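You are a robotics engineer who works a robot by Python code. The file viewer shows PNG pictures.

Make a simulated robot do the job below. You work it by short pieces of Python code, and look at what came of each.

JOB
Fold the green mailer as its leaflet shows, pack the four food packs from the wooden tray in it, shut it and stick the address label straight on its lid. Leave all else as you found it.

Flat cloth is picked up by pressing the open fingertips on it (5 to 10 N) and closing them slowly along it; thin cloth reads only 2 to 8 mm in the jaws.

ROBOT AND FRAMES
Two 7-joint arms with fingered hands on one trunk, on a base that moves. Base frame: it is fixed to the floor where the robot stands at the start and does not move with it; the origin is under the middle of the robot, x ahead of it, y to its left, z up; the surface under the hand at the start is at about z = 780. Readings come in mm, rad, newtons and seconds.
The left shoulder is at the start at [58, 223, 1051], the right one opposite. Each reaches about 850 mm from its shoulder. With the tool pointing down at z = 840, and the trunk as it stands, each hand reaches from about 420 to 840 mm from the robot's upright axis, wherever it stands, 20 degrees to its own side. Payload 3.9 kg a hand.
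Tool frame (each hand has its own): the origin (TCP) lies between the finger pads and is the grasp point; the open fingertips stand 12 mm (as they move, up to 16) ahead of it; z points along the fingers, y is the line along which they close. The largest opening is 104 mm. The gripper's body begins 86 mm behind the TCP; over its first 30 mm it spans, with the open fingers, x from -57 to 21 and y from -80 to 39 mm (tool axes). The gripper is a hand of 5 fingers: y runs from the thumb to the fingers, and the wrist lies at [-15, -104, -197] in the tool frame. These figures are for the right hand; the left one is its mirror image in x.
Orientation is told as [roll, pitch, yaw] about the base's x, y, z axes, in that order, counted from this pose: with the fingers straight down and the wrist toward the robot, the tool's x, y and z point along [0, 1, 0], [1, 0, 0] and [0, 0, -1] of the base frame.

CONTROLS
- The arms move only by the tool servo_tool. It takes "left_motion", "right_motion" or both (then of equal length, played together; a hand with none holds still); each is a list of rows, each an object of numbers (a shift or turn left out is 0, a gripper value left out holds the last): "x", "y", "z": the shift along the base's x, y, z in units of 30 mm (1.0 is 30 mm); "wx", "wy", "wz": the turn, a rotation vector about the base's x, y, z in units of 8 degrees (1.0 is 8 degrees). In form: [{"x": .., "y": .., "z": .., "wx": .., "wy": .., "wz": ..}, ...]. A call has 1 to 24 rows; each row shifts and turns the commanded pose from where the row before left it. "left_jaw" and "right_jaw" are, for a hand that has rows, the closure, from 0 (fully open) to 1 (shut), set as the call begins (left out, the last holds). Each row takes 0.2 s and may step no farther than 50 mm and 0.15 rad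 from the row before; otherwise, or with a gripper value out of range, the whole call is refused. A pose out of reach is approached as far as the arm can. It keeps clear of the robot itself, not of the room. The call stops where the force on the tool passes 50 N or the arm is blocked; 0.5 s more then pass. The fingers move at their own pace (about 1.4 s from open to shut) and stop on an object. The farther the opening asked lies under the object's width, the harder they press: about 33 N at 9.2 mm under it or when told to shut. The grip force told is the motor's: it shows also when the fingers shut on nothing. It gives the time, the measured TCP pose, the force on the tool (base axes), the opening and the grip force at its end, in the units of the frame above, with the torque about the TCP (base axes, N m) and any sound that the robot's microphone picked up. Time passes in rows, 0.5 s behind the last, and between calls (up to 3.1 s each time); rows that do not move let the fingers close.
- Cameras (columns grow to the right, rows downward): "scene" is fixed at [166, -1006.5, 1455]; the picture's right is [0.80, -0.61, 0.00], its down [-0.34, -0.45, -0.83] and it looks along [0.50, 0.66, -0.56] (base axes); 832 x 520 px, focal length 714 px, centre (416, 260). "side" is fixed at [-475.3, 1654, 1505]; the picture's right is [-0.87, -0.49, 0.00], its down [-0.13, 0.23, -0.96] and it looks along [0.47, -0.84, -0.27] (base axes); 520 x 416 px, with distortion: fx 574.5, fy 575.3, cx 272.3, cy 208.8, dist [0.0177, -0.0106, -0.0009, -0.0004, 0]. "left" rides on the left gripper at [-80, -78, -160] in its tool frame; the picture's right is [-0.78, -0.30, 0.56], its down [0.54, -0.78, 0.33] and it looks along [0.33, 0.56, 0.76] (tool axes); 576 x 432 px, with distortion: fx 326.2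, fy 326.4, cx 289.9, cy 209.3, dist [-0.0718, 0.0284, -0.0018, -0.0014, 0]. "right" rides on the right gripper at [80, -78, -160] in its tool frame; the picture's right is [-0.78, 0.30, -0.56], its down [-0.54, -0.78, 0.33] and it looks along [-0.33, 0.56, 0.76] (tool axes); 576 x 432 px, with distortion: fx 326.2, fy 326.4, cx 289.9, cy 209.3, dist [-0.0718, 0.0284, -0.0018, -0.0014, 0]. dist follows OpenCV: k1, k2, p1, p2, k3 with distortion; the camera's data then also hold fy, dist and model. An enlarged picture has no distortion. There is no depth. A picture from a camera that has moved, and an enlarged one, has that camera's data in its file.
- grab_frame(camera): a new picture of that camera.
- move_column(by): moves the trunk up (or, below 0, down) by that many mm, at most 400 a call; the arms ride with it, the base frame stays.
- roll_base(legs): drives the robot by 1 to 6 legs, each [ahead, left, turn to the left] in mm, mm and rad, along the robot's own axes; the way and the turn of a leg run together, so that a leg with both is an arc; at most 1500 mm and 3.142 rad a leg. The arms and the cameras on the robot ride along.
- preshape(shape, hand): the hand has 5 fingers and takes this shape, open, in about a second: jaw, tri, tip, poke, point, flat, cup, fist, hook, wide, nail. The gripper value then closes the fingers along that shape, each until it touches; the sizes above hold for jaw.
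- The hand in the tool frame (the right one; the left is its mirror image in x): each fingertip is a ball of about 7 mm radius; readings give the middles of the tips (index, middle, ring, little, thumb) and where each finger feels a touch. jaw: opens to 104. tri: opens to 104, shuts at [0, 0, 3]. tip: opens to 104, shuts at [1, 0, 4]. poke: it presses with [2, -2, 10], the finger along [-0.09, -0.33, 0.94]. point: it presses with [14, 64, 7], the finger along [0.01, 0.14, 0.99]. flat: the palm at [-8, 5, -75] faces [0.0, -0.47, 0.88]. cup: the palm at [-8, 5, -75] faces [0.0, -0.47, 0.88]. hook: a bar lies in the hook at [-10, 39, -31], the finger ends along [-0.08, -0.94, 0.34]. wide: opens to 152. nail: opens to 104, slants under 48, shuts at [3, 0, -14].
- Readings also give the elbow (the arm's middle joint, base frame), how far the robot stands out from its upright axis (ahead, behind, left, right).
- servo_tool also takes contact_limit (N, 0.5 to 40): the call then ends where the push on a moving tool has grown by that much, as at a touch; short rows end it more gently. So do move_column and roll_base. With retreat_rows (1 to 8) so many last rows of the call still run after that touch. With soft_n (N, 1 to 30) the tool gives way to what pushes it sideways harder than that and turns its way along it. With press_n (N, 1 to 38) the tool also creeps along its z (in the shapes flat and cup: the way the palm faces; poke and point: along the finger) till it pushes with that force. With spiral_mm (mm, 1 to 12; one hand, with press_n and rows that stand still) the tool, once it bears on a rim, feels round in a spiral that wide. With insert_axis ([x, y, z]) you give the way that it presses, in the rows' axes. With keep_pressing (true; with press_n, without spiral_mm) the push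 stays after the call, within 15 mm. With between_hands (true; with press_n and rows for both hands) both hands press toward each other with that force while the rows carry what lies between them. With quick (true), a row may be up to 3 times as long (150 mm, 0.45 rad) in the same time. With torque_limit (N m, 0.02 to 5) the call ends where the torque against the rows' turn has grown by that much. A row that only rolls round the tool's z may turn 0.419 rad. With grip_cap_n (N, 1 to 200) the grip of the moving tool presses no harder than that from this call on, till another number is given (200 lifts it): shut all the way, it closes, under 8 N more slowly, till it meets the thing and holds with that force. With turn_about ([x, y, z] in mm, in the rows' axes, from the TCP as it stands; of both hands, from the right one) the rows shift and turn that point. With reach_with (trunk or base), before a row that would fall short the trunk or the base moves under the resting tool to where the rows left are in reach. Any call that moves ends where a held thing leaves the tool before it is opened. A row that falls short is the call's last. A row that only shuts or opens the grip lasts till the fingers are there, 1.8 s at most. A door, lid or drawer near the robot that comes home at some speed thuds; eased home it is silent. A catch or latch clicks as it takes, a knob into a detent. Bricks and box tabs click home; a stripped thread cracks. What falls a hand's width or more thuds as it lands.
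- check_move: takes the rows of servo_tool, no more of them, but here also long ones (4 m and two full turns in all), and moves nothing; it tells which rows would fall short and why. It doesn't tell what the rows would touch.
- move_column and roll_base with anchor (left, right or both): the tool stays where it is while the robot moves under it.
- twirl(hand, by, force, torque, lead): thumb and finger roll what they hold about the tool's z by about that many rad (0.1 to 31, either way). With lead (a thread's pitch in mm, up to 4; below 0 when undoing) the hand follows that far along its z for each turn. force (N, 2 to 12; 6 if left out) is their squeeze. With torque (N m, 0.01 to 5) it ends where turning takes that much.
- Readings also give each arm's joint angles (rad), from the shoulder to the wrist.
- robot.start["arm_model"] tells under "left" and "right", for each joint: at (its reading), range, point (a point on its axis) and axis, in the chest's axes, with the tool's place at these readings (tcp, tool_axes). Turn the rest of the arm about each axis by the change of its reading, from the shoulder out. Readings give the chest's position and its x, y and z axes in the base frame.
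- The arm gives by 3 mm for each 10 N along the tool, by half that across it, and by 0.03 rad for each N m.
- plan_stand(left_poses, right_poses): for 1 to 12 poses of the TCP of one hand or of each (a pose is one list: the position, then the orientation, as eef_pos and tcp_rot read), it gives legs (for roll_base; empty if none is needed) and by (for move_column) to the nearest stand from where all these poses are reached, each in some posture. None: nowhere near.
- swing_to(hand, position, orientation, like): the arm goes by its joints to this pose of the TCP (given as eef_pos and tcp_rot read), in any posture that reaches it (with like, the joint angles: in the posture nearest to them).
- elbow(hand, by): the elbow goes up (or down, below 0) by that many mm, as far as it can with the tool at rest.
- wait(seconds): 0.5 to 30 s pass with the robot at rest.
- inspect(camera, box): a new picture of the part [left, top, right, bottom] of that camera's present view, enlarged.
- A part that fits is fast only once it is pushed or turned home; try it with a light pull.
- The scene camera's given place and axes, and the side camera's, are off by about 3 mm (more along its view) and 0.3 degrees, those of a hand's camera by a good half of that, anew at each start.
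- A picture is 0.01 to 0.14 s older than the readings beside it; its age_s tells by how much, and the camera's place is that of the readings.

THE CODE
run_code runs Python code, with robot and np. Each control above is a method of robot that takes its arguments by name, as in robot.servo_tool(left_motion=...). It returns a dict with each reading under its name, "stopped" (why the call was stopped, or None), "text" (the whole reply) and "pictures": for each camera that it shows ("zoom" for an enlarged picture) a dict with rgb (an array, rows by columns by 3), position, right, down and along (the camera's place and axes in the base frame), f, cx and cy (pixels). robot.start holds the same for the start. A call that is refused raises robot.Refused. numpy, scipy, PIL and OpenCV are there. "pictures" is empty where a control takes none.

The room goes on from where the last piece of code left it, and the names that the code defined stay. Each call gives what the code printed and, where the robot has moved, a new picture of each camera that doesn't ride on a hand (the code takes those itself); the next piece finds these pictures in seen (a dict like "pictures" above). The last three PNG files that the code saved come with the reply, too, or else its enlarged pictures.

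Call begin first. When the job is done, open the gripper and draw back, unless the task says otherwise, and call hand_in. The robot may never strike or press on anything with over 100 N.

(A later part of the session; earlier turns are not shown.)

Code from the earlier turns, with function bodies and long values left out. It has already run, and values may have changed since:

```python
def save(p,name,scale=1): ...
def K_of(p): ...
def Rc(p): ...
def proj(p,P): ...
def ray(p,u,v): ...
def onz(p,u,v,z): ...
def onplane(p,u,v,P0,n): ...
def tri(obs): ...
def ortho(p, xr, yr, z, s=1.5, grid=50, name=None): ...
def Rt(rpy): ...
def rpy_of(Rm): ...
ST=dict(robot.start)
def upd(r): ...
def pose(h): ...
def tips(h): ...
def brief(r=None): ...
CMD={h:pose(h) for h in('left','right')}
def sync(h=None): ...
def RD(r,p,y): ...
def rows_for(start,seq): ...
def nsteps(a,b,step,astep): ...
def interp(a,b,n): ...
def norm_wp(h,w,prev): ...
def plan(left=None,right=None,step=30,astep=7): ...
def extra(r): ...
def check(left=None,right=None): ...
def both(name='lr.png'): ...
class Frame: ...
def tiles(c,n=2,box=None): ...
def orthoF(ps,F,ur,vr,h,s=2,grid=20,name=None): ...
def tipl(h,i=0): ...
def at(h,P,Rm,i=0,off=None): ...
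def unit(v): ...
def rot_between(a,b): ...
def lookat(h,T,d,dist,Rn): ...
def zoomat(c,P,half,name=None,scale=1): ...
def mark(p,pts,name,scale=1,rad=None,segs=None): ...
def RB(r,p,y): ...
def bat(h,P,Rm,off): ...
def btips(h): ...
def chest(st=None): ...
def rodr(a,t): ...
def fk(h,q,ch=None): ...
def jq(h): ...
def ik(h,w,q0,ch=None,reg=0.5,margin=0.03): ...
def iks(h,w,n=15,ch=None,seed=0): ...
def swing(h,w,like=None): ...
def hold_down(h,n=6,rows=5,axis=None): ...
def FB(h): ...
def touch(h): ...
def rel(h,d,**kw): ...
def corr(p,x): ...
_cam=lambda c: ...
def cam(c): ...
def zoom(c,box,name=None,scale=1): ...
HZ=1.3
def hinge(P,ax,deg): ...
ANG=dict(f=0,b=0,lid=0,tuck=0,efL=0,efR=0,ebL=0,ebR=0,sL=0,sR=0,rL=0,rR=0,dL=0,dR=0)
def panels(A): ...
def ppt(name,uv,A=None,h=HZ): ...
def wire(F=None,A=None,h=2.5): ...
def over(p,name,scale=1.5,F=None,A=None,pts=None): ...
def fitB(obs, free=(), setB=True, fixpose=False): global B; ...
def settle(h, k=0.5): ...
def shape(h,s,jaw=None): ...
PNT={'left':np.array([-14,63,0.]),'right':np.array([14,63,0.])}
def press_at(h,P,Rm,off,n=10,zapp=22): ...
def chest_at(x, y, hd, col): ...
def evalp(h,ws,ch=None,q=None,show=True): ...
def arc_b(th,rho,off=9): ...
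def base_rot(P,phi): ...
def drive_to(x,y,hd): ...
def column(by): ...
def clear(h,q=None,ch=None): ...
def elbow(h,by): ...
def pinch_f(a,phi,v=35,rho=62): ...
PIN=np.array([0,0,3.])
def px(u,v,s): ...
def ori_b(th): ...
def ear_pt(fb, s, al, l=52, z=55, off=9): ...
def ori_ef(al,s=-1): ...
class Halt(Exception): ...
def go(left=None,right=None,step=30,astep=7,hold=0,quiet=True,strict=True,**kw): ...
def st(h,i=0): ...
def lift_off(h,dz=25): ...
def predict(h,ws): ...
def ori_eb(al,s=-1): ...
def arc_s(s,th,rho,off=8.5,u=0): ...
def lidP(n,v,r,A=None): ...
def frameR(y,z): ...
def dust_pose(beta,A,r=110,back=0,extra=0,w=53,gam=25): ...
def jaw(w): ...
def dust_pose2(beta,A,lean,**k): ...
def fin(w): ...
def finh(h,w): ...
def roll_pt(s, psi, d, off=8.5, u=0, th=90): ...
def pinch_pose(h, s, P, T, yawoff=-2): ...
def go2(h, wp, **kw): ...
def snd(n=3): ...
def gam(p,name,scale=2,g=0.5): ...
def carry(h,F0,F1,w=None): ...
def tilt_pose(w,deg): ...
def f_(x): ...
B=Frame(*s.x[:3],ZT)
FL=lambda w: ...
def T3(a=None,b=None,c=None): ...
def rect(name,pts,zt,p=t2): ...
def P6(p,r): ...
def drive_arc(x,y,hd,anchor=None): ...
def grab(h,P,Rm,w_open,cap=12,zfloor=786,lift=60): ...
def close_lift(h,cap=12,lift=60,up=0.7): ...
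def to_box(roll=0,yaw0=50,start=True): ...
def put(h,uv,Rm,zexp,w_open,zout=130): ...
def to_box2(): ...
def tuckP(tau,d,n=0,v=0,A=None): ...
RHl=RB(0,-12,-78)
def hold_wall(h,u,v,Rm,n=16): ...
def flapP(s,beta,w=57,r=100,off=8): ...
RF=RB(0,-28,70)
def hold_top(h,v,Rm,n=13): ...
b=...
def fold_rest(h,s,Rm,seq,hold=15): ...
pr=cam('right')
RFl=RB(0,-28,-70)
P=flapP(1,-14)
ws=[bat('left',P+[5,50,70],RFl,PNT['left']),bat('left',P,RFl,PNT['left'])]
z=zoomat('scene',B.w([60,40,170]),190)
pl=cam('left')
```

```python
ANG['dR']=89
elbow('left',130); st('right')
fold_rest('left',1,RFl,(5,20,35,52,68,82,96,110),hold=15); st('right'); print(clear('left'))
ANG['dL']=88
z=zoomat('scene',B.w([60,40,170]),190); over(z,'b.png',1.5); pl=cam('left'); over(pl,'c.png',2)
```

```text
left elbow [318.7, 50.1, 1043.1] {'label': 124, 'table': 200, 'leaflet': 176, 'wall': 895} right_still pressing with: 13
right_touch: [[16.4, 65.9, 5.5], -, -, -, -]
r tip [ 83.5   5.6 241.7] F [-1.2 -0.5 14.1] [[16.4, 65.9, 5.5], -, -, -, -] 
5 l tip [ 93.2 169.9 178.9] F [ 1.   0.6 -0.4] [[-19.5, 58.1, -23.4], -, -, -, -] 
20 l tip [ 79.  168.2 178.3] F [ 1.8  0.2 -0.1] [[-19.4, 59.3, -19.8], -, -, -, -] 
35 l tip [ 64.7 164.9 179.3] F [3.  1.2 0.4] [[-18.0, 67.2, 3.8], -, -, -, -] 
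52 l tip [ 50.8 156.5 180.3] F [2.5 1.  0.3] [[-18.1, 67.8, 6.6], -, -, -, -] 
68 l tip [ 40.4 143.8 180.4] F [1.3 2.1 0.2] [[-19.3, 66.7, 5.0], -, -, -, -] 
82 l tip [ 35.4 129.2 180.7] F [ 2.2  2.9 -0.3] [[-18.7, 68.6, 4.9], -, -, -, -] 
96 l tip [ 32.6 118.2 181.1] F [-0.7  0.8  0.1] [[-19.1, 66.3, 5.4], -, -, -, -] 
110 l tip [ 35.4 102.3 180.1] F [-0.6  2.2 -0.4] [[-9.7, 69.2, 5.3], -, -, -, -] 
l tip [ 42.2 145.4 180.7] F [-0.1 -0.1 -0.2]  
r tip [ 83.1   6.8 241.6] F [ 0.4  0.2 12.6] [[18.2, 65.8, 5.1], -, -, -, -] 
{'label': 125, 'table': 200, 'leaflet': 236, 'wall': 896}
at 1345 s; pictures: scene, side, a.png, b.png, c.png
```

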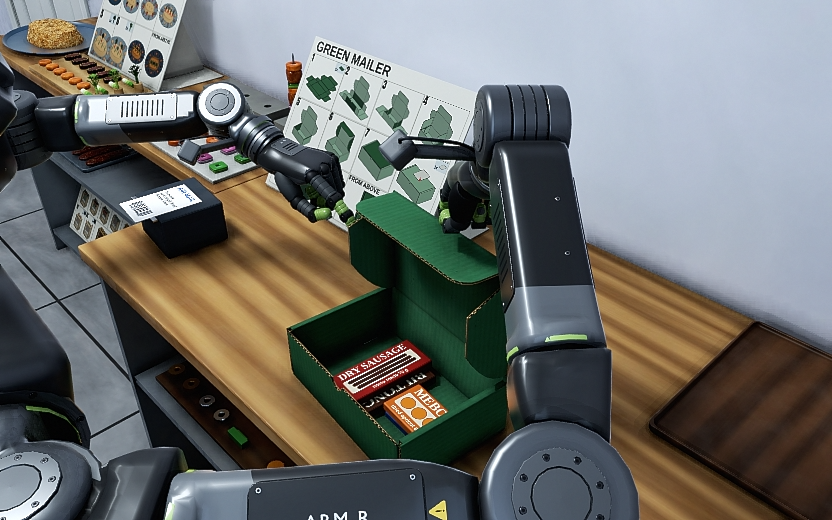

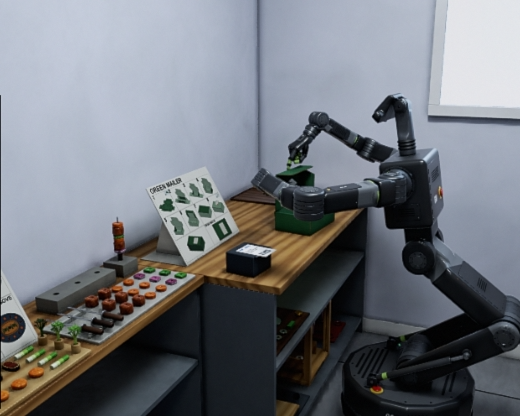

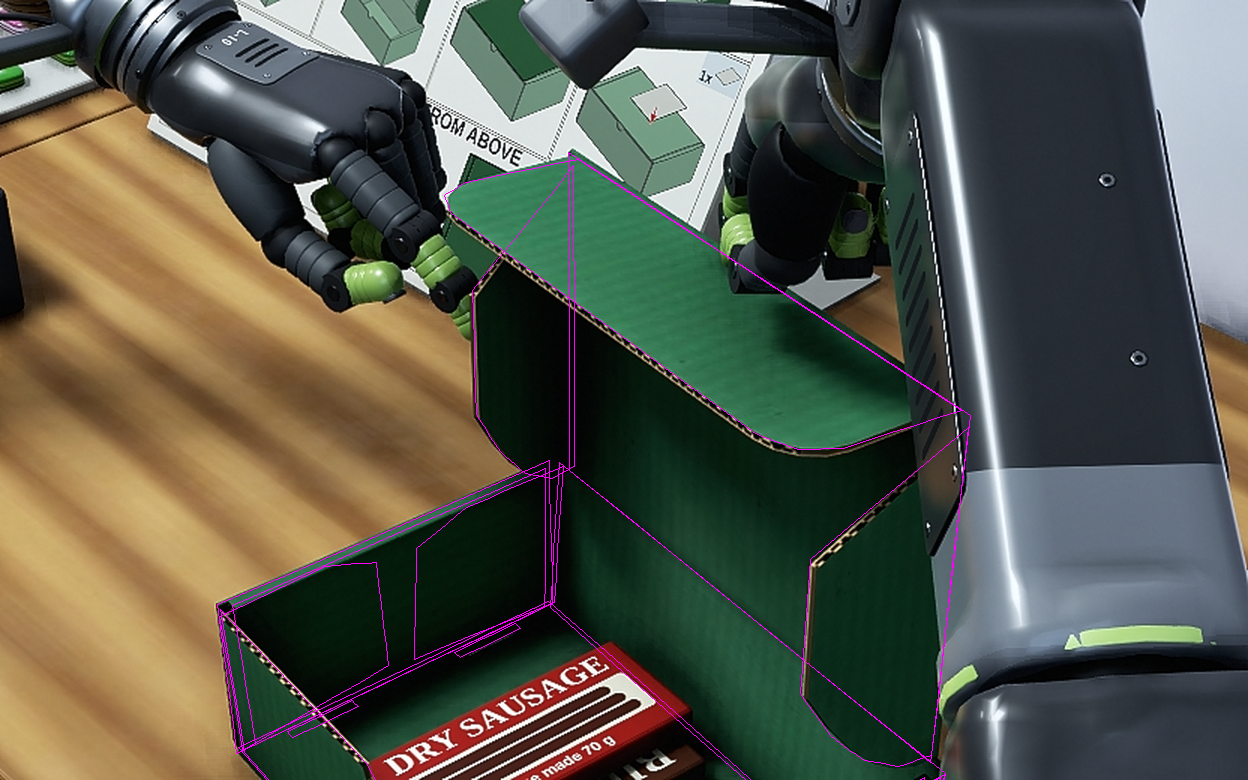

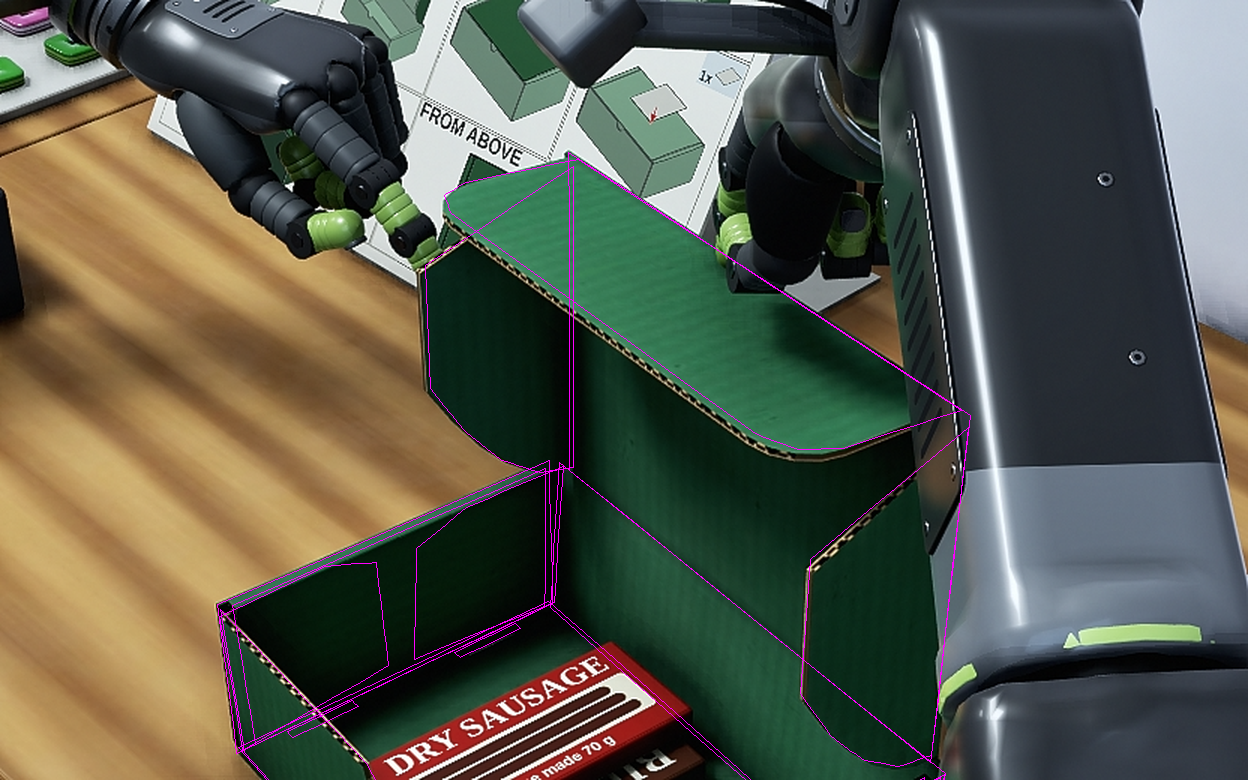

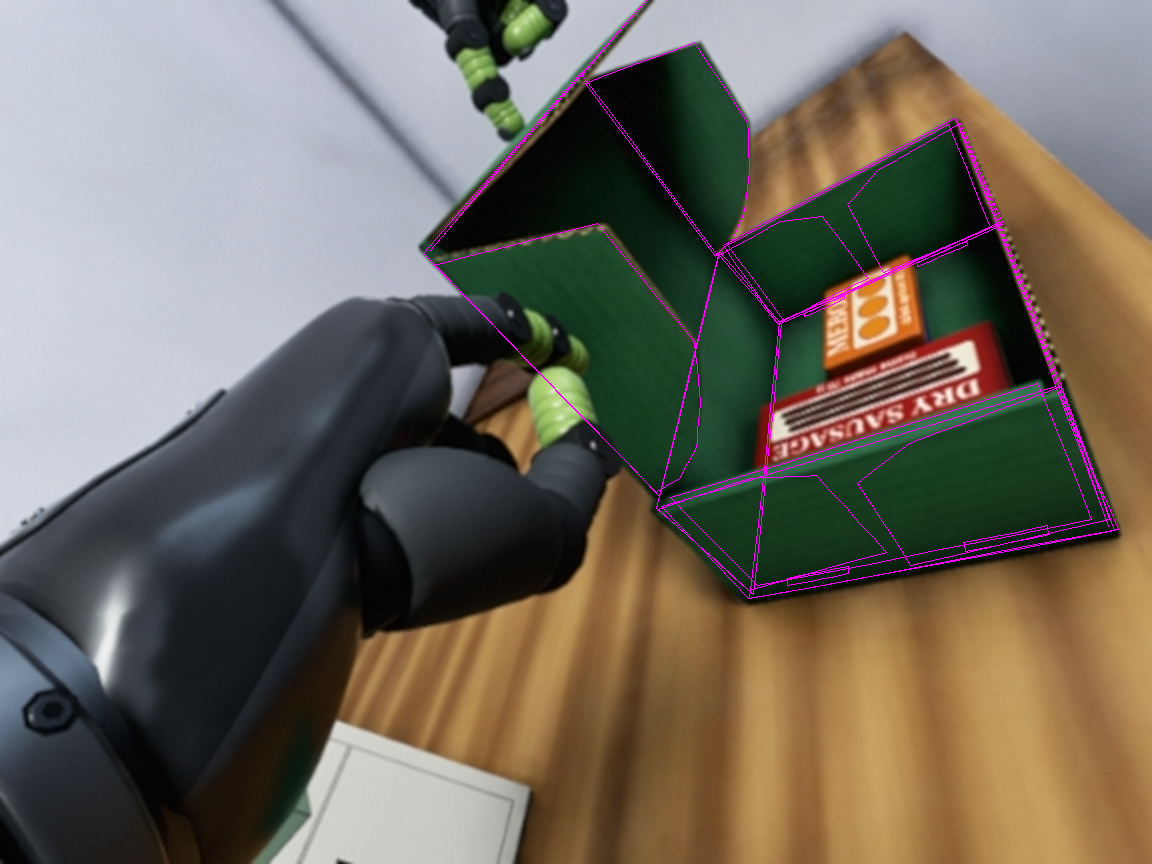

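```python
go(left=bat('left',[10,205,215],RB(0,-15,-70),PNT['left']))
lift_off('right',30)
go(right=bat('right',[40,-70,330],RB(0,-10,30),PNT['right']))
S3=(-105,-400,0.044)
drive_arc(*S3); print(btips('left')[0],btips('right')[0],clear('left'))
shape('right','tri',jaw(44))
go(left=[bat('left',[-40,160,170],RB(0,-12,-70),PNT['left']),bat('left',[-25,121.5,112],RHl,PNT['left'])]); print(clear('left'))
hold_wall('left',-25,121.5,RHl,n=22)
z=zoomat('scene',B.w([40,0,170]),220); ANG['tuck']=83; over(z,'a.png',1.5)
ws=[bat('right',tuckP(83,125,v=-30)+[0,0,20],RB(0,-60,0),PIN),bat('right',tuckP(83,105,v=-30),RB(0,-80,0),PIN),bat('right',tuckP(83,57,v=-30),RB(0,-80,0),PIN)]
predict('right',ws)
```

```text
base [-102.1, -398.4, 0.05] None 
   R [ 368. -565. 1098.] elb [166.2, -872.2, 1096.9] {'label': 740, 'table': 937, 'leaflet': 727, 'wall': 210}
[-148.1  210.2  216.1] [-130.9  -63.9  329.6] {'label': 225, 'table': 292, 'leaflet': 424, 'wall': 939}
right tri 43.1 [[8.7, 29.1, 4.1], [-8.5, 29.4, 4.4], [-24.9, -6.5, -55.4], [-36.3, -8.3, -61.0], [0.4, -28.9, 3.2]]
{'label': 155, 'table': 207, 'leaflet': 264, 'wall': 910}
STOP stopped in row 10 (left hand): the force on the tool changed by as much as was asked; the 
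l tip [-24.8 122.3  87.1] F [-0.7  0.3  1.8] [[-15.0, 62.5, 4.1], -, -, -, -] stopped in row 10 (left hand): the force on the tool changed
hold left [-24.1 119.1  85.6] [-1.27, 4.68, 14.43] left_mean force: [-1.27, 4.68, 14.43] | left_still pressing with: 22 | left_touch: [[-14.0, 67.3, 0.7], -, -, -, -] | right_mean force: [-0.16, -0.07, 0.1]
   r err 0.0 marg 0.38 elb [ 232. -797.  998.] wr [ 286. -505. 1060.] {'label': 524, 'table': 937, 'leaflet': 535, 'wall': 277}
   r err 0.0 marg 0.53 elb [ 225. -794.  962.] wr [ 316. -505.  959.] {'label': 492, 'table': 937, 'leaflet': 472, 'wall': 281}
   r err 0.0 marg 0.72 elb [ 235. -779.  963.] wr [ 364. -505.  952.] {'label': 487, 'table': 111, 'leaflet': 432, 'wall': 295}
at 1364 s; pictures: scene, side, a.png
```

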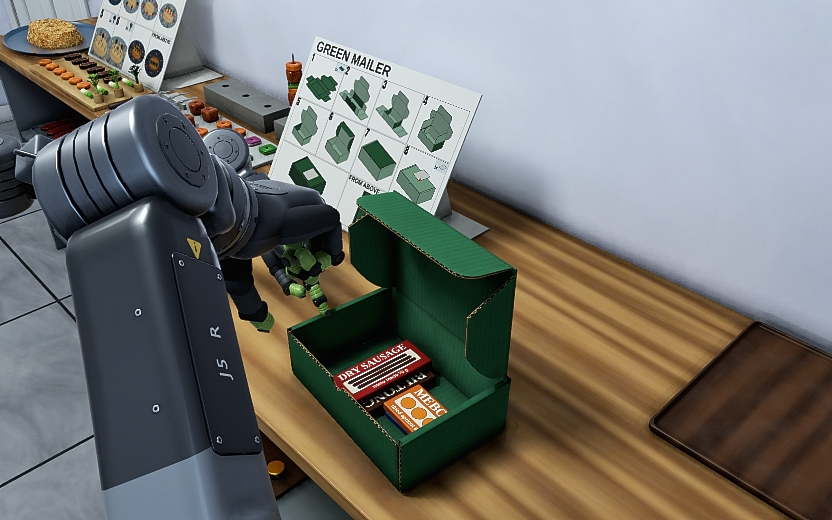

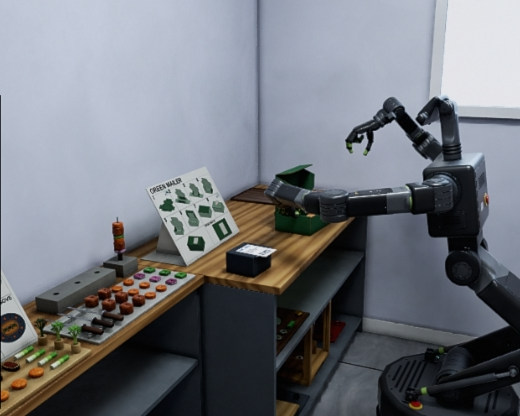

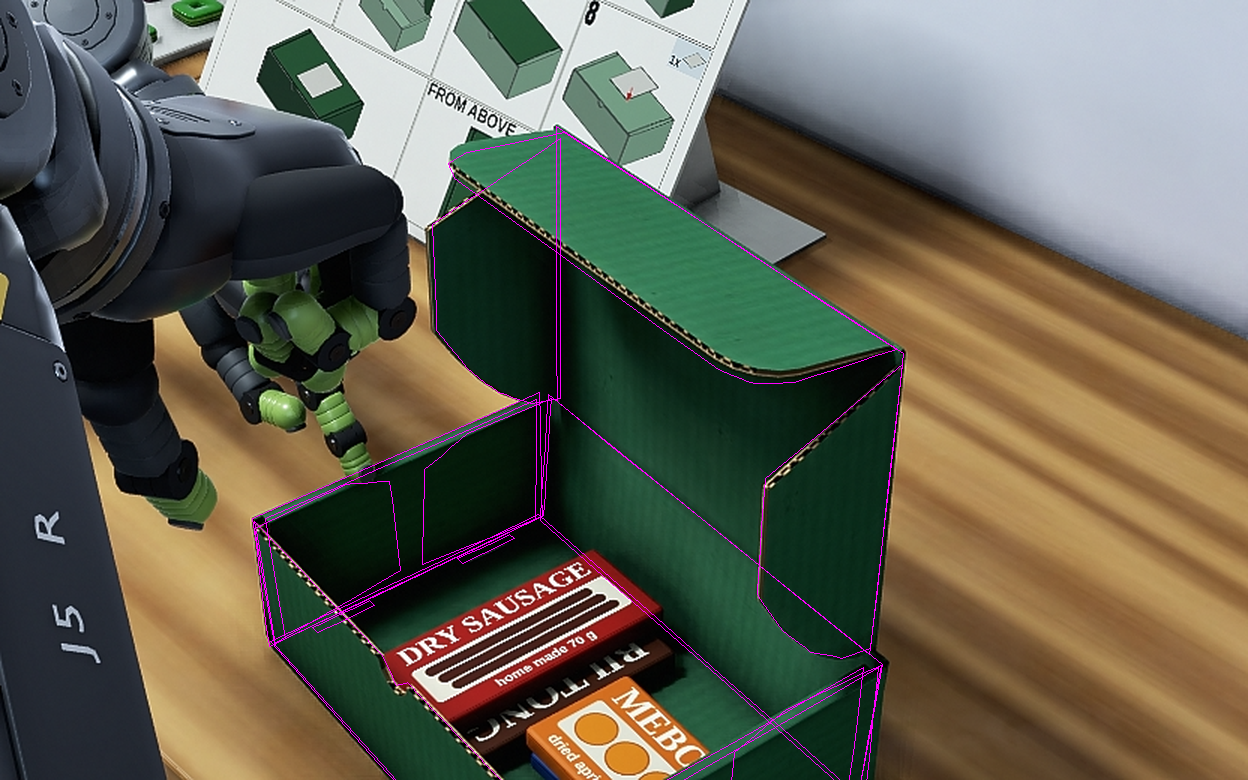

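```python
st('left'); pl,Rl=pose('left'); import re
tp=[float(x) for x in re.findall(r'-?\d+\.?\d*',touch('left'))[:3]]; print('contact',B.l(pl+Rl@np.array(tp)).round(1))
ANG['tuck']=81
ws=[bat('right',tuckP(81,130,v=-30)+[0,0,25],RB(0,-55,0),PIN),bat('right',tuckP(81,105,v=-30),RB(0,-78,0),PIN)]
go(right=ws); settle('right',0.6); go(right=bat('right',tuckP(81,57,v=-30),RB(0,-78,0),PIN),step=10,contact_limit=3); st('right')
go2('right',CMD['right'],hold=6,right_jaw=1,grip_cap_n=20); st('right')
for t,p_ in [(65,-58),(48,-42)]:
    r=go2('right',bat('right',tuckP(t,57,v=-30),RB(0,p_,0),PIN),step=8,astep=4,contact_limit=12); print(t,end=' '); st('right')
upd(robot.wait(seconds=5))
go2('right',bat('right',tuckP(66,57,v=-30),RB(0,-66,0),PIN),step=8,astep=4); st('right')
go2('right',CMD['right'],hold=3,right_jaw=jaw(44))
go2('right',bat('right',tuckP(66,110,v=-30),RB(0,-66,0),PIN),step=15)
ANG['tuck']=70
z=zoomat('scene',B.w([40,0,170]),220); over(z,'a.png',1.5)
z2=zoomat('left',B.w([-25,115,85]),50); gam(z2,'b.png',2,0.7); st('left')
```

```text
l tip [-24.1 119.1  85.6] F [-1.3  4.7 14.4] [[-14.0, 67.3, 0.7], -, -, -, -] 
contact [-23.9 118.7  82.7]
r tip [ 38.4 -21.  271.3] F [-0.1 -0.3  0. ]  
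r tip [ 34.3 -21.8 249.1] F [0.1 0.3 0.4] [[7.8, 2.1, 4.5], [-9.1, 2.5, 3.6], -, -, [0.2, -1.3, 1.8]] 
65 r tip [ 42.8 -24.3 262.9] F [ 0.1 -0.3  0.1] [[7.0, 1.7, 3.9], [-9.2, 2.2, 3.7], -, -, [0.2, -0.7, 1.8]] 
48 r tip [ 52.3 -22.2 274.3] F [ 0.7 -0.4 -1.4] [[7.8, 1.7, 3.8], [-9.1, 1.5, 3.9], -, -, [0.2, -0.7, 1.9]] 
r tip [ 38.2 -22.  263. ] F [ 0.4  1.2 -0.3] [[7.3, 2.4, 3.3], [-8.9, 2.1, 2.6], -, -, [-1.4, -1.3, 2.1]] 
l tip [-23.5 120.2  85.2] F [-1.5  0.6 21.8] [[-13.4, 61.7, 3.2], -, -, -, -]
at 1386 s; pictures: scene, side, a.png, b.png
```

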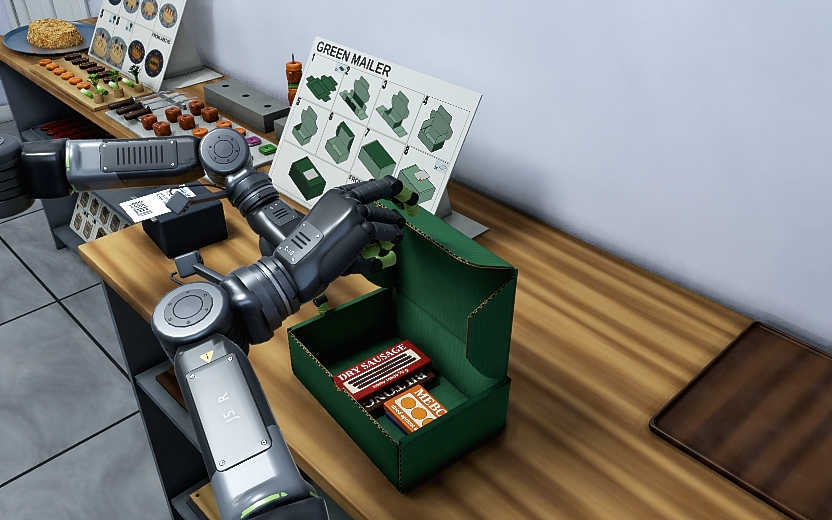

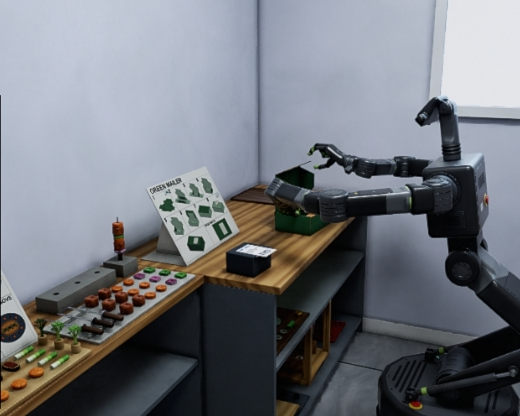

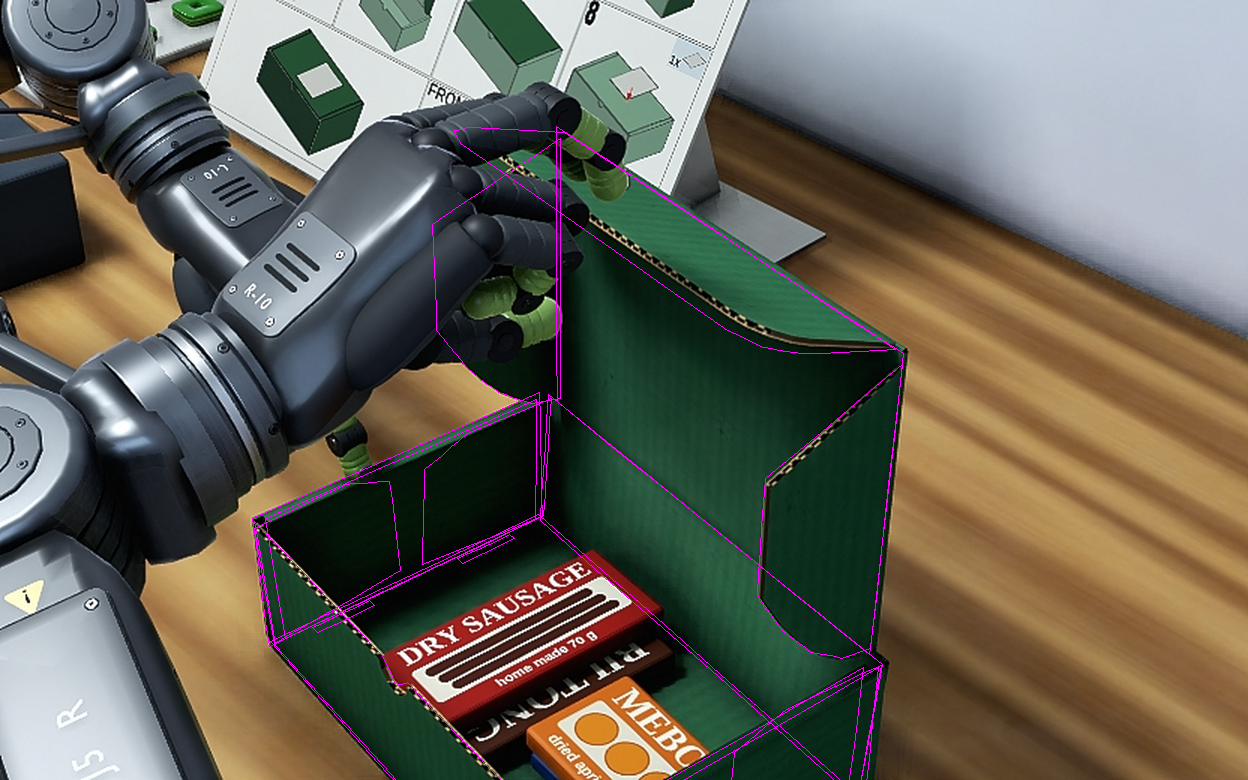

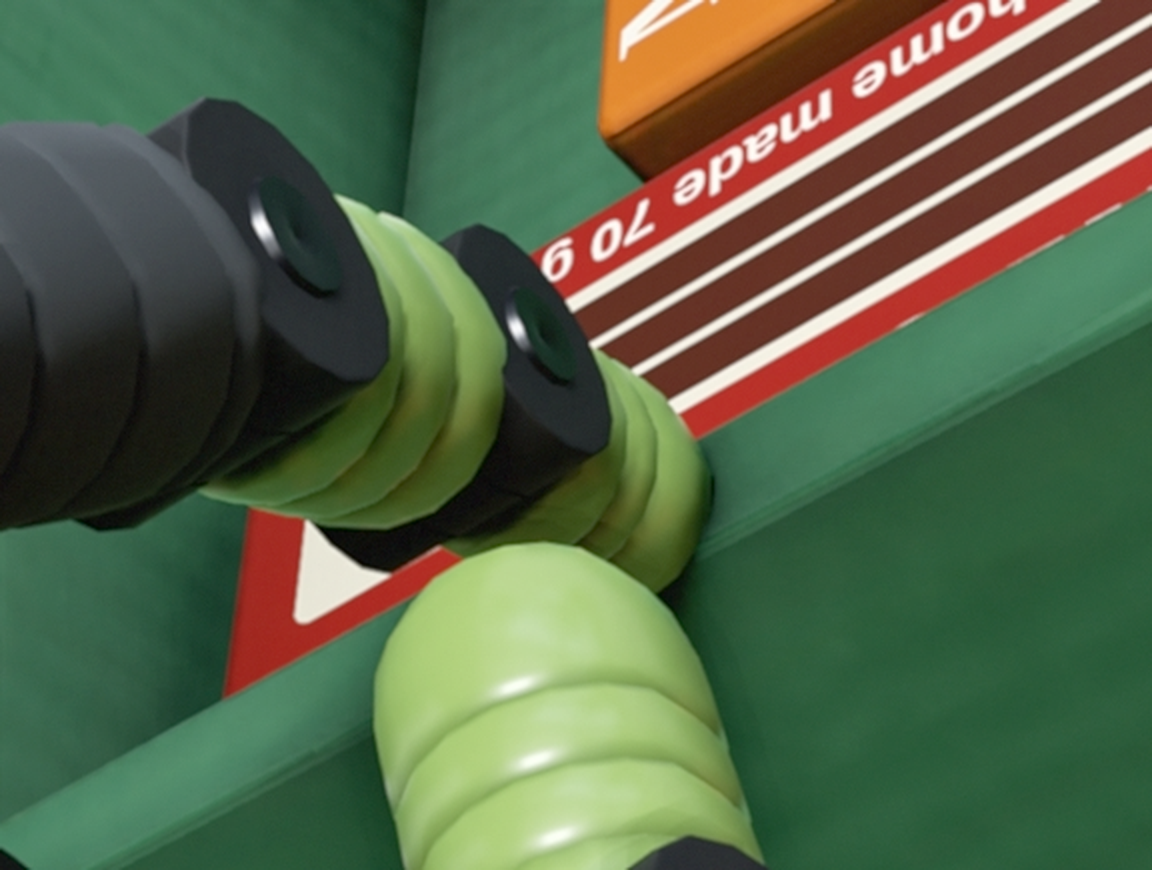

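```python
ANG['tuck']=65
def Aat(th,b=89,tau=None):
    A=dict(ANG); A['b']=b; A['lid']=th+90-b
    if tau is not None: A['tuck']=tau
    return A
VV=12
def fint(w): return np.array([0,w/2+7.4,4.])
def lid_pose(th,r,pt,w,b=89,n=9): return bat('right',lidP(n,VV,r,Aat(th,b)),RB(0,pt,0),fint(w))
w0=lid_pose(-3,142,8,95,b=85)
ws=[bat('right',[-20,-10,320],RB(0,-30,0),PIN),(w0[0]+[0,0,62],w0[1])]
predict('right',ws+[w0]); go(right=ws,right_jaw=jaw(95)); settle('right',0.6)
go(right=w0,step=10,contact_limit=3); st('right'); print(btips('right'))
for th,b in ((8,86),(18,88),(28,89),(40,89)):
    r=go2('right',lid_pose(th,140,8,95,b=b),step=8,contact_limit=7); print(th,end=' '); st('right')
    if r['stopped']: break
st('left'); ANG.update(Aat(th))
z=zoomat('scene',B.w([20,0,130]),190); over(z,'a.png',1.5); pl=cam('left'); over(pl,'b.png',2)
```

```text
r err 0.0 marg 0.41 elb [ 267. -744. 1079.] wr [ 336. -485. 1221.] {'label': 573, 'table': 937, 'leaflet': 563, 'wall': 326}
   r err 0.0 marg 0.37 elb [ 279. -582. 1143.] wr [ 520. -463. 1283.] {'label': 592, 'table': 361, 'leaflet': 443, 'wall': 486}
   r err 0.0 marg 0.38 elb [ 292. -614. 1090.] wr [ 520. -463. 1221.] {'label': 553, 'table': 305, 'leaflet': 414, 'wall': 453}
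r tip [100.9  22.1 221. ] F [ 0.9 -0.  -0.9]  
[[100.9  22.1 221. ]
 [101.3   4.5 220.9]
 [ 48.9 -12.7 287.1]
 [ 49.4 -23.  294. ]
 [ -6.8  12.1 236. ]]
8 r tip [ 74.4  21.6 219.6] F [ 0.   0.5 -0.4] [-, [-8.5, 48.8, 6.3], -, -, -] 
18 r tip [ 48.5  20.5 214.1] F [-0.2  0.3  0.5] [[8.2, 49.2, 7.5], [-8.6, 49.4, 6.5], -, -, -] 
28 r tip [ 23.3  21.2 207.1] F [ 1.4 -0.3  0.6] [[9.0, 51.0, 7.6], [-8.9, 50.2, 6.3], -, -, -] 
40 r tip [ -3.9  20.8 191.5] F [2.  0.5 0.3] [[9.0, 50.2, 7.9], [-8.8, 50.7, 6.9], -, -, -] 
l tip [-24.1 122.   85.2] F [-0.2  0.6 22.5] [[-14.3, 62.3, 3.3], -, -, -, -]
at 1399 s; pictures: scene, side, a.png, b.png
```

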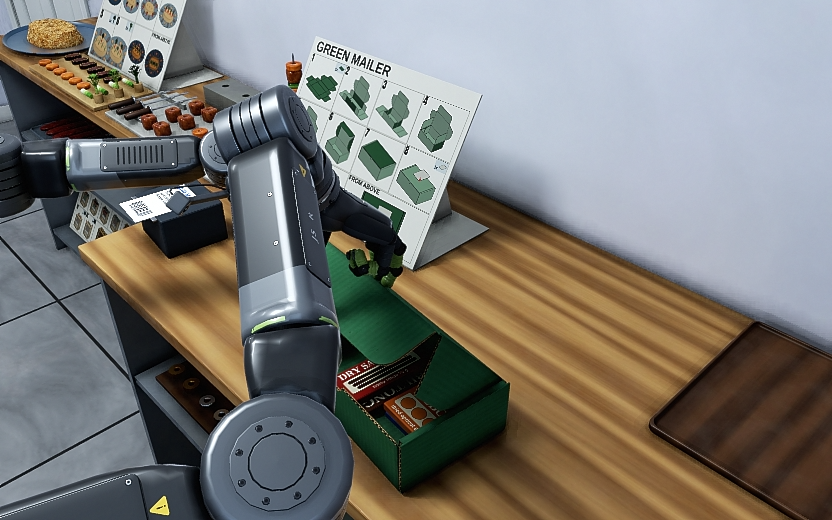

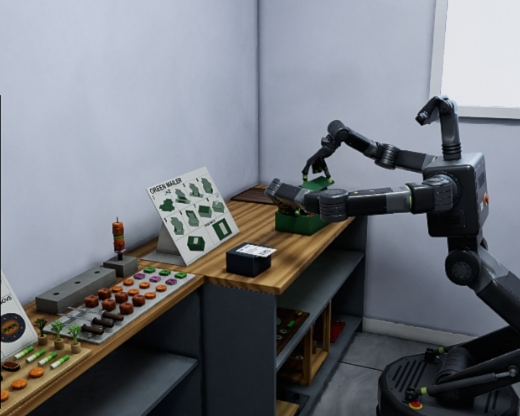

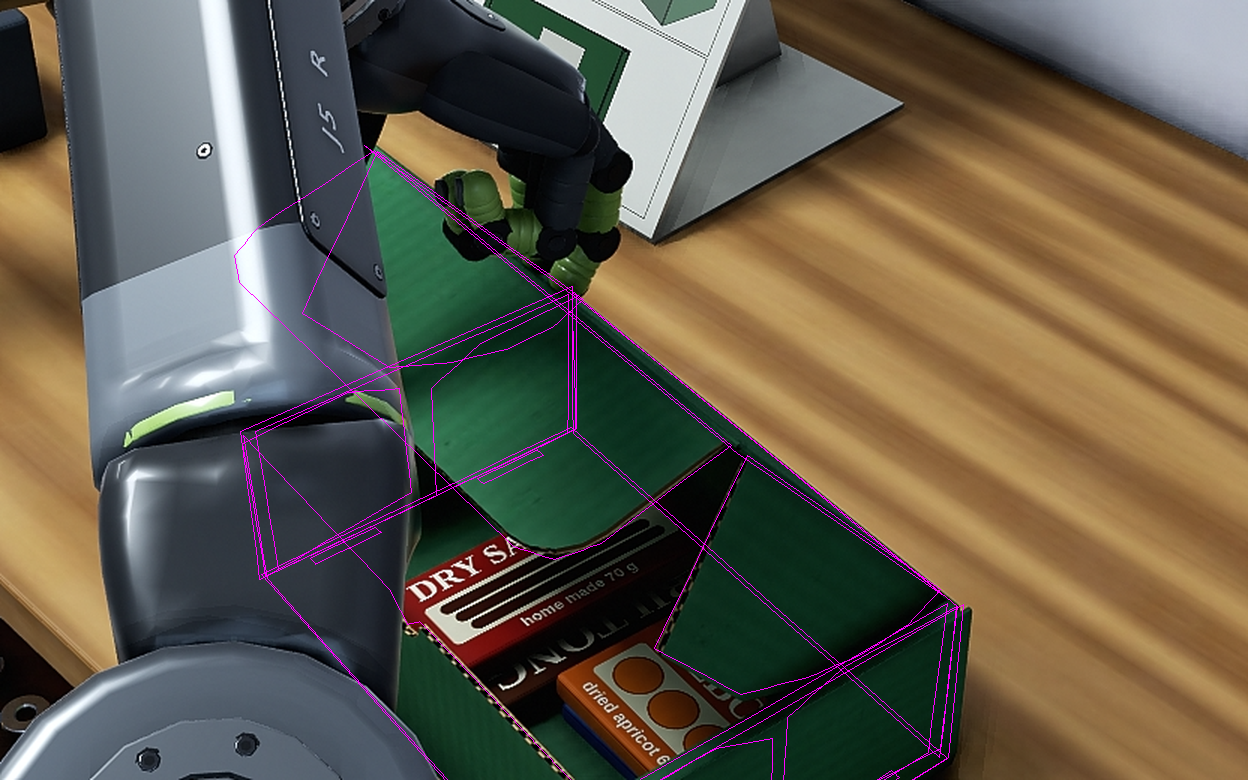

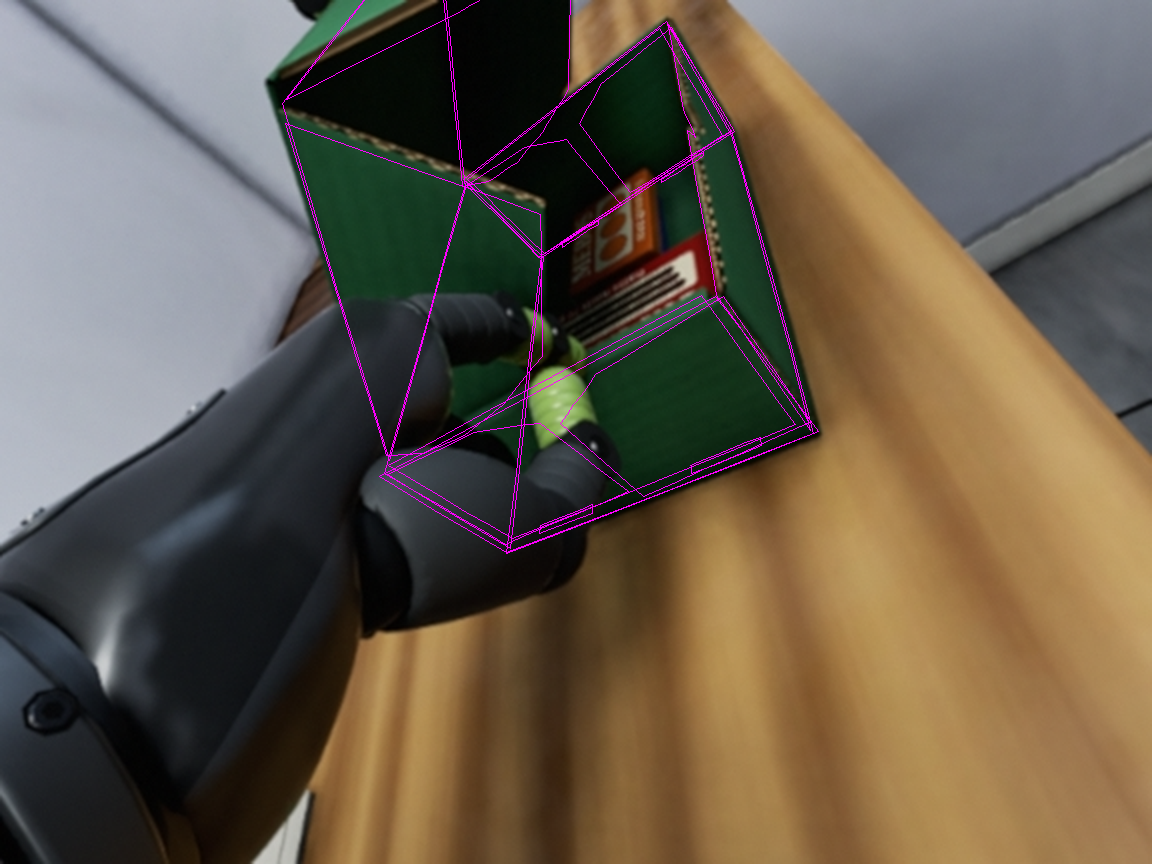

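```python
print(ANG)
print(btips('right'))
print(btips('left'))
```

```text
{'f': 88, 'b': 89, 'lid': 41, 'tuck': 65, 'efL': np.float64(85.67526155135567), 'efR': 90, 'ebL': np.float64(90.81545674185323), 'ebR': 94, 'sL': 90, 'sR': 90, 'rL': 180, 'rR': 180, 'dL': 88, 'dR': 89}
[[  -3.9   20.8  191.5]
 [  -3.5    3.2  192. ]
 [ -55.6  -14.   258.3]
 [ -55.2  -24.3  265.3]
 [-112.2   11.7  207.4]]
[[-24.1 122.   85.2]
 [-19.4 207.1 122.1]
 [ -4.4 213.6 127.1]
 [  7.1 218.4 130.7]
 [-36.4 157.7 103.2]]
at 1399 s; pictures: none, as the robot has not moved
```

```python
both('lr.png')
zoomat('scene',B.w([0,0,110]) if hasattr(B,'w') else np.array([547,-460,890]),110,'z1.png')
zoomat('side',np.array([547,-460,890]),50,'z2.png')
```

```text
at 1399 s; pictures: lr.png, z1.png, z2.png
```

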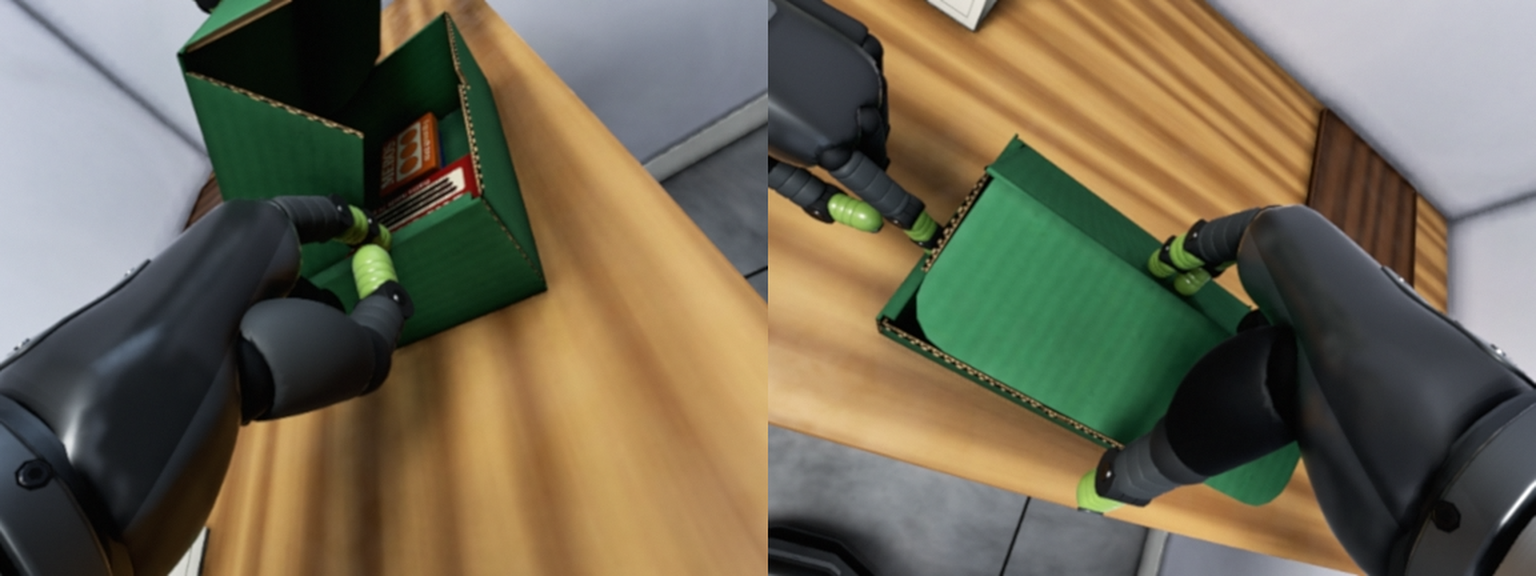

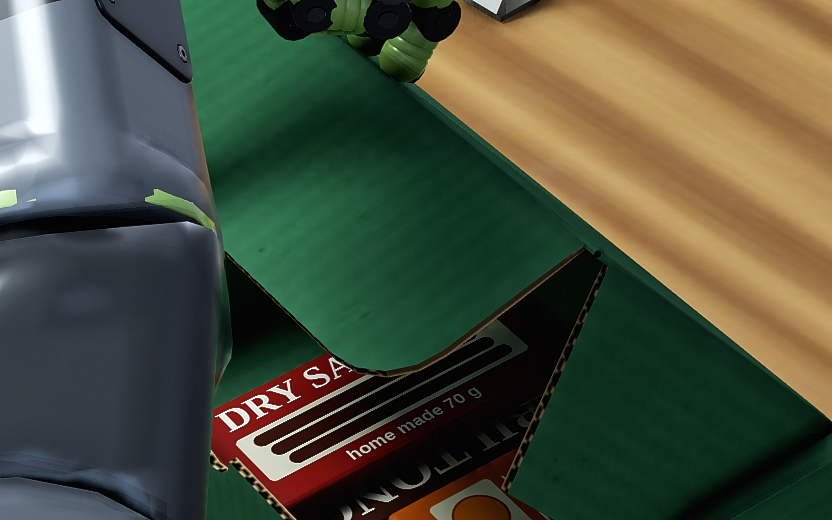

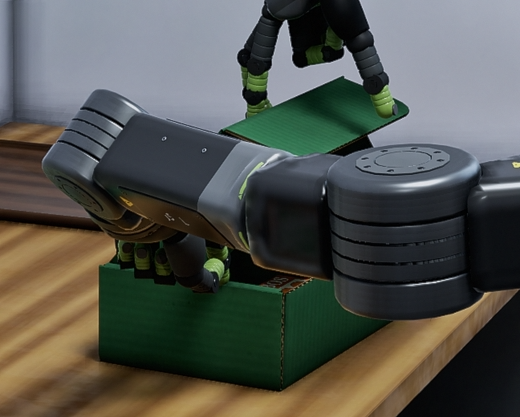

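```python
p=zoom('left',[180,60,380,210],'z1.png')
for th in (40,50,58,62,66,70):
    for tau in (65,88,100,106):
        print(th,tau,'hinge',tuckP(tau,0,0,0,Aat(th,87)).round(0),'tip',tuckP(tau,73,0,0,Aat(th,87)).round(0), 'tip outer',tuckP(tau,73,3,0,Aat(th,87)).round(0))
print(HZ)
```

```text
40 65 hinge [-16.   0. 197.] tip [-86.   0. 178.] tip outer [-87.   0. 181.]
40 88 hinge [-16.   0. 197.] tip [-73.   0. 152.] tip outer [-75.   0. 155.]
40 100 hinge [-16.   0. 197.] tip [-63.   0. 141.] tip outer [-65.   0. 143.]
40 106 hinge [-16.   0. 197.] tip [-57.   0. 137.] tip outer [-59.   0. 138.]
50 65 hinge [-35.   0. 178.] tip [-101.    0.  147.] tip outer [-102.    0.  150.]
50 88 hinge [-35.   0. 178.] tip [-84.   0. 124.] tip outer [-86.   0. 126.]
50 100 hinge [-35.   0. 178.] tip [-71.   0. 115.] tip outer [-74.   0. 116.]
50 106 hinge [-35.   0. 178.] tip [-65.   0. 111.] tip outer [-67.   0. 113.]
58 65 hinge [-48.   0. 161.] tip [-109.    0.  121.] tip outer [-110.    0.  124.]
58 88 hinge [-48.   0. 161.] tip [-88.   0. 100.] tip outer [-91.   0. 102.]
58 100 hinge [-48.   0. 161.] tip [-75.   0.  93.] tip outer [-78.   0.  94.]
58 106 hinge [-48.   0. 161.] tip [-68.   0.  91.] tip outer [-71.   0.  91.]
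62 65 hinge [-53.   0. 151.] tip [-111.    0.  108.] tip outer [-113.    0.  110.]
62 88 hinge [-53.   0. 151.] tip [-89.   0.  88.] tip outer [-92.   0.  90.]
62 100 hinge [-53.   0. 151.] tip [-75.   0.  82.] tip outer [-78.   0.  83.]
62 106 hinge [-53.   0. 151.] tip [-68.   0.  80.] tip outer [-71.   0.  81.]
66 65 hinge [-58.   0. 142.] tip [-113.    0.   94.] tip outer [-115.    0.   96.]
66 88 hinge [-58.   0. 142.] tip [-90.   0.  76.] tip outer [-92.   0.  78.]
66 100 hinge [-58.   0. 142.] tip [-75.   0.  71.] tip outer [-78.   0.  72.]
66 106 hinge [-58.   0. 142.] tip [-68.   0.  70.] tip outer [-71.   0.  70.]
70 65 hinge [-62.   0. 132.] tip [-113.    0.   80.] tip outer [-115.    0.   82.]
70 88 hinge [-62.   0. 132.] tip [-89.   0.  64.] tip outer [-92.   0.  65.]
70 100 hinge [-62.   0. 132.] tip [-74.   0.  60.] tip outer [-77.   0.  60.]
70 106 hinge [-62.   0. 132.] tip [-67.   0.  59.] tip outer [-70.   0.  59.]
1.3
at 1399 s; pictures: z1.png
```

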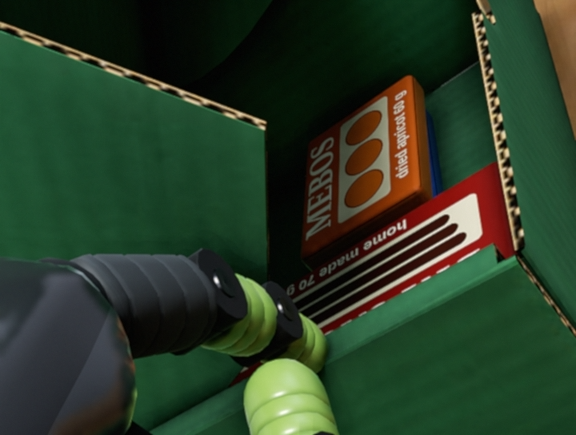

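```python
for w,r in ((82,137),(68,134),(54,132)):
    go2('right',lid_pose(40,r,8,w,b=88),step=4,hold=1,right_jaw=jaw(w))
    print(w,ST['right_width'],btips('right')[[0,1,4]].tolist(),FB('right'),touch('right'))
st('left')
both('lr.png')
zoomat('side',np.array([547,-460,920]),45,'z2.png')
```

```text
82 81.1 [[0.2975110167531619, 20.0960492040119, 189.86129229771097], [0.155391363873985, 3.293539649404855, 188.70566490464523], [-89.02982610879967, 13.109882257847799, 201.59544388434722]] [ 1.9 -0.2  0.2] [[8.5, 44.8, 8.9], [-8.9, 42.8, 8.5], -, -, -]
68 64.8 [[2.865363624901895, 21.09341016602928, 185.89283859998977], [2.0472928565830077, 3.2930309067959787, 186.42880356664318], [-73.86970738573957, 13.120540203814196, 196.70543410511368]] [ 2.4 -0.8 -0.1] [[9.3, 37.3, 9.1], [-8.9, 38.0, 8.3], -, -, -]
54 46.9 [[0.5180299487376934, 21.529053070855632, 186.62841094844077], [2.005465811199658, 2.626595635977943, 187.31005416721314], [-55.89785750380714, 11.986189355707484, 196.3130067095401]] [ 0.4 -0.6  0.6] [[9.3, 27.6, 7.5], [-5.8, 31.1, 10.5], -, -, [-1.8, -22.5, 9.5]]
l tip [-25.3 121.3  84.8] F [-0.1  0.5 22.2] [[-13.6, 61.2, 4.5], -, -, -, -]
at 1403 s; pictures: scene, side, lr.png, z2.png
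```

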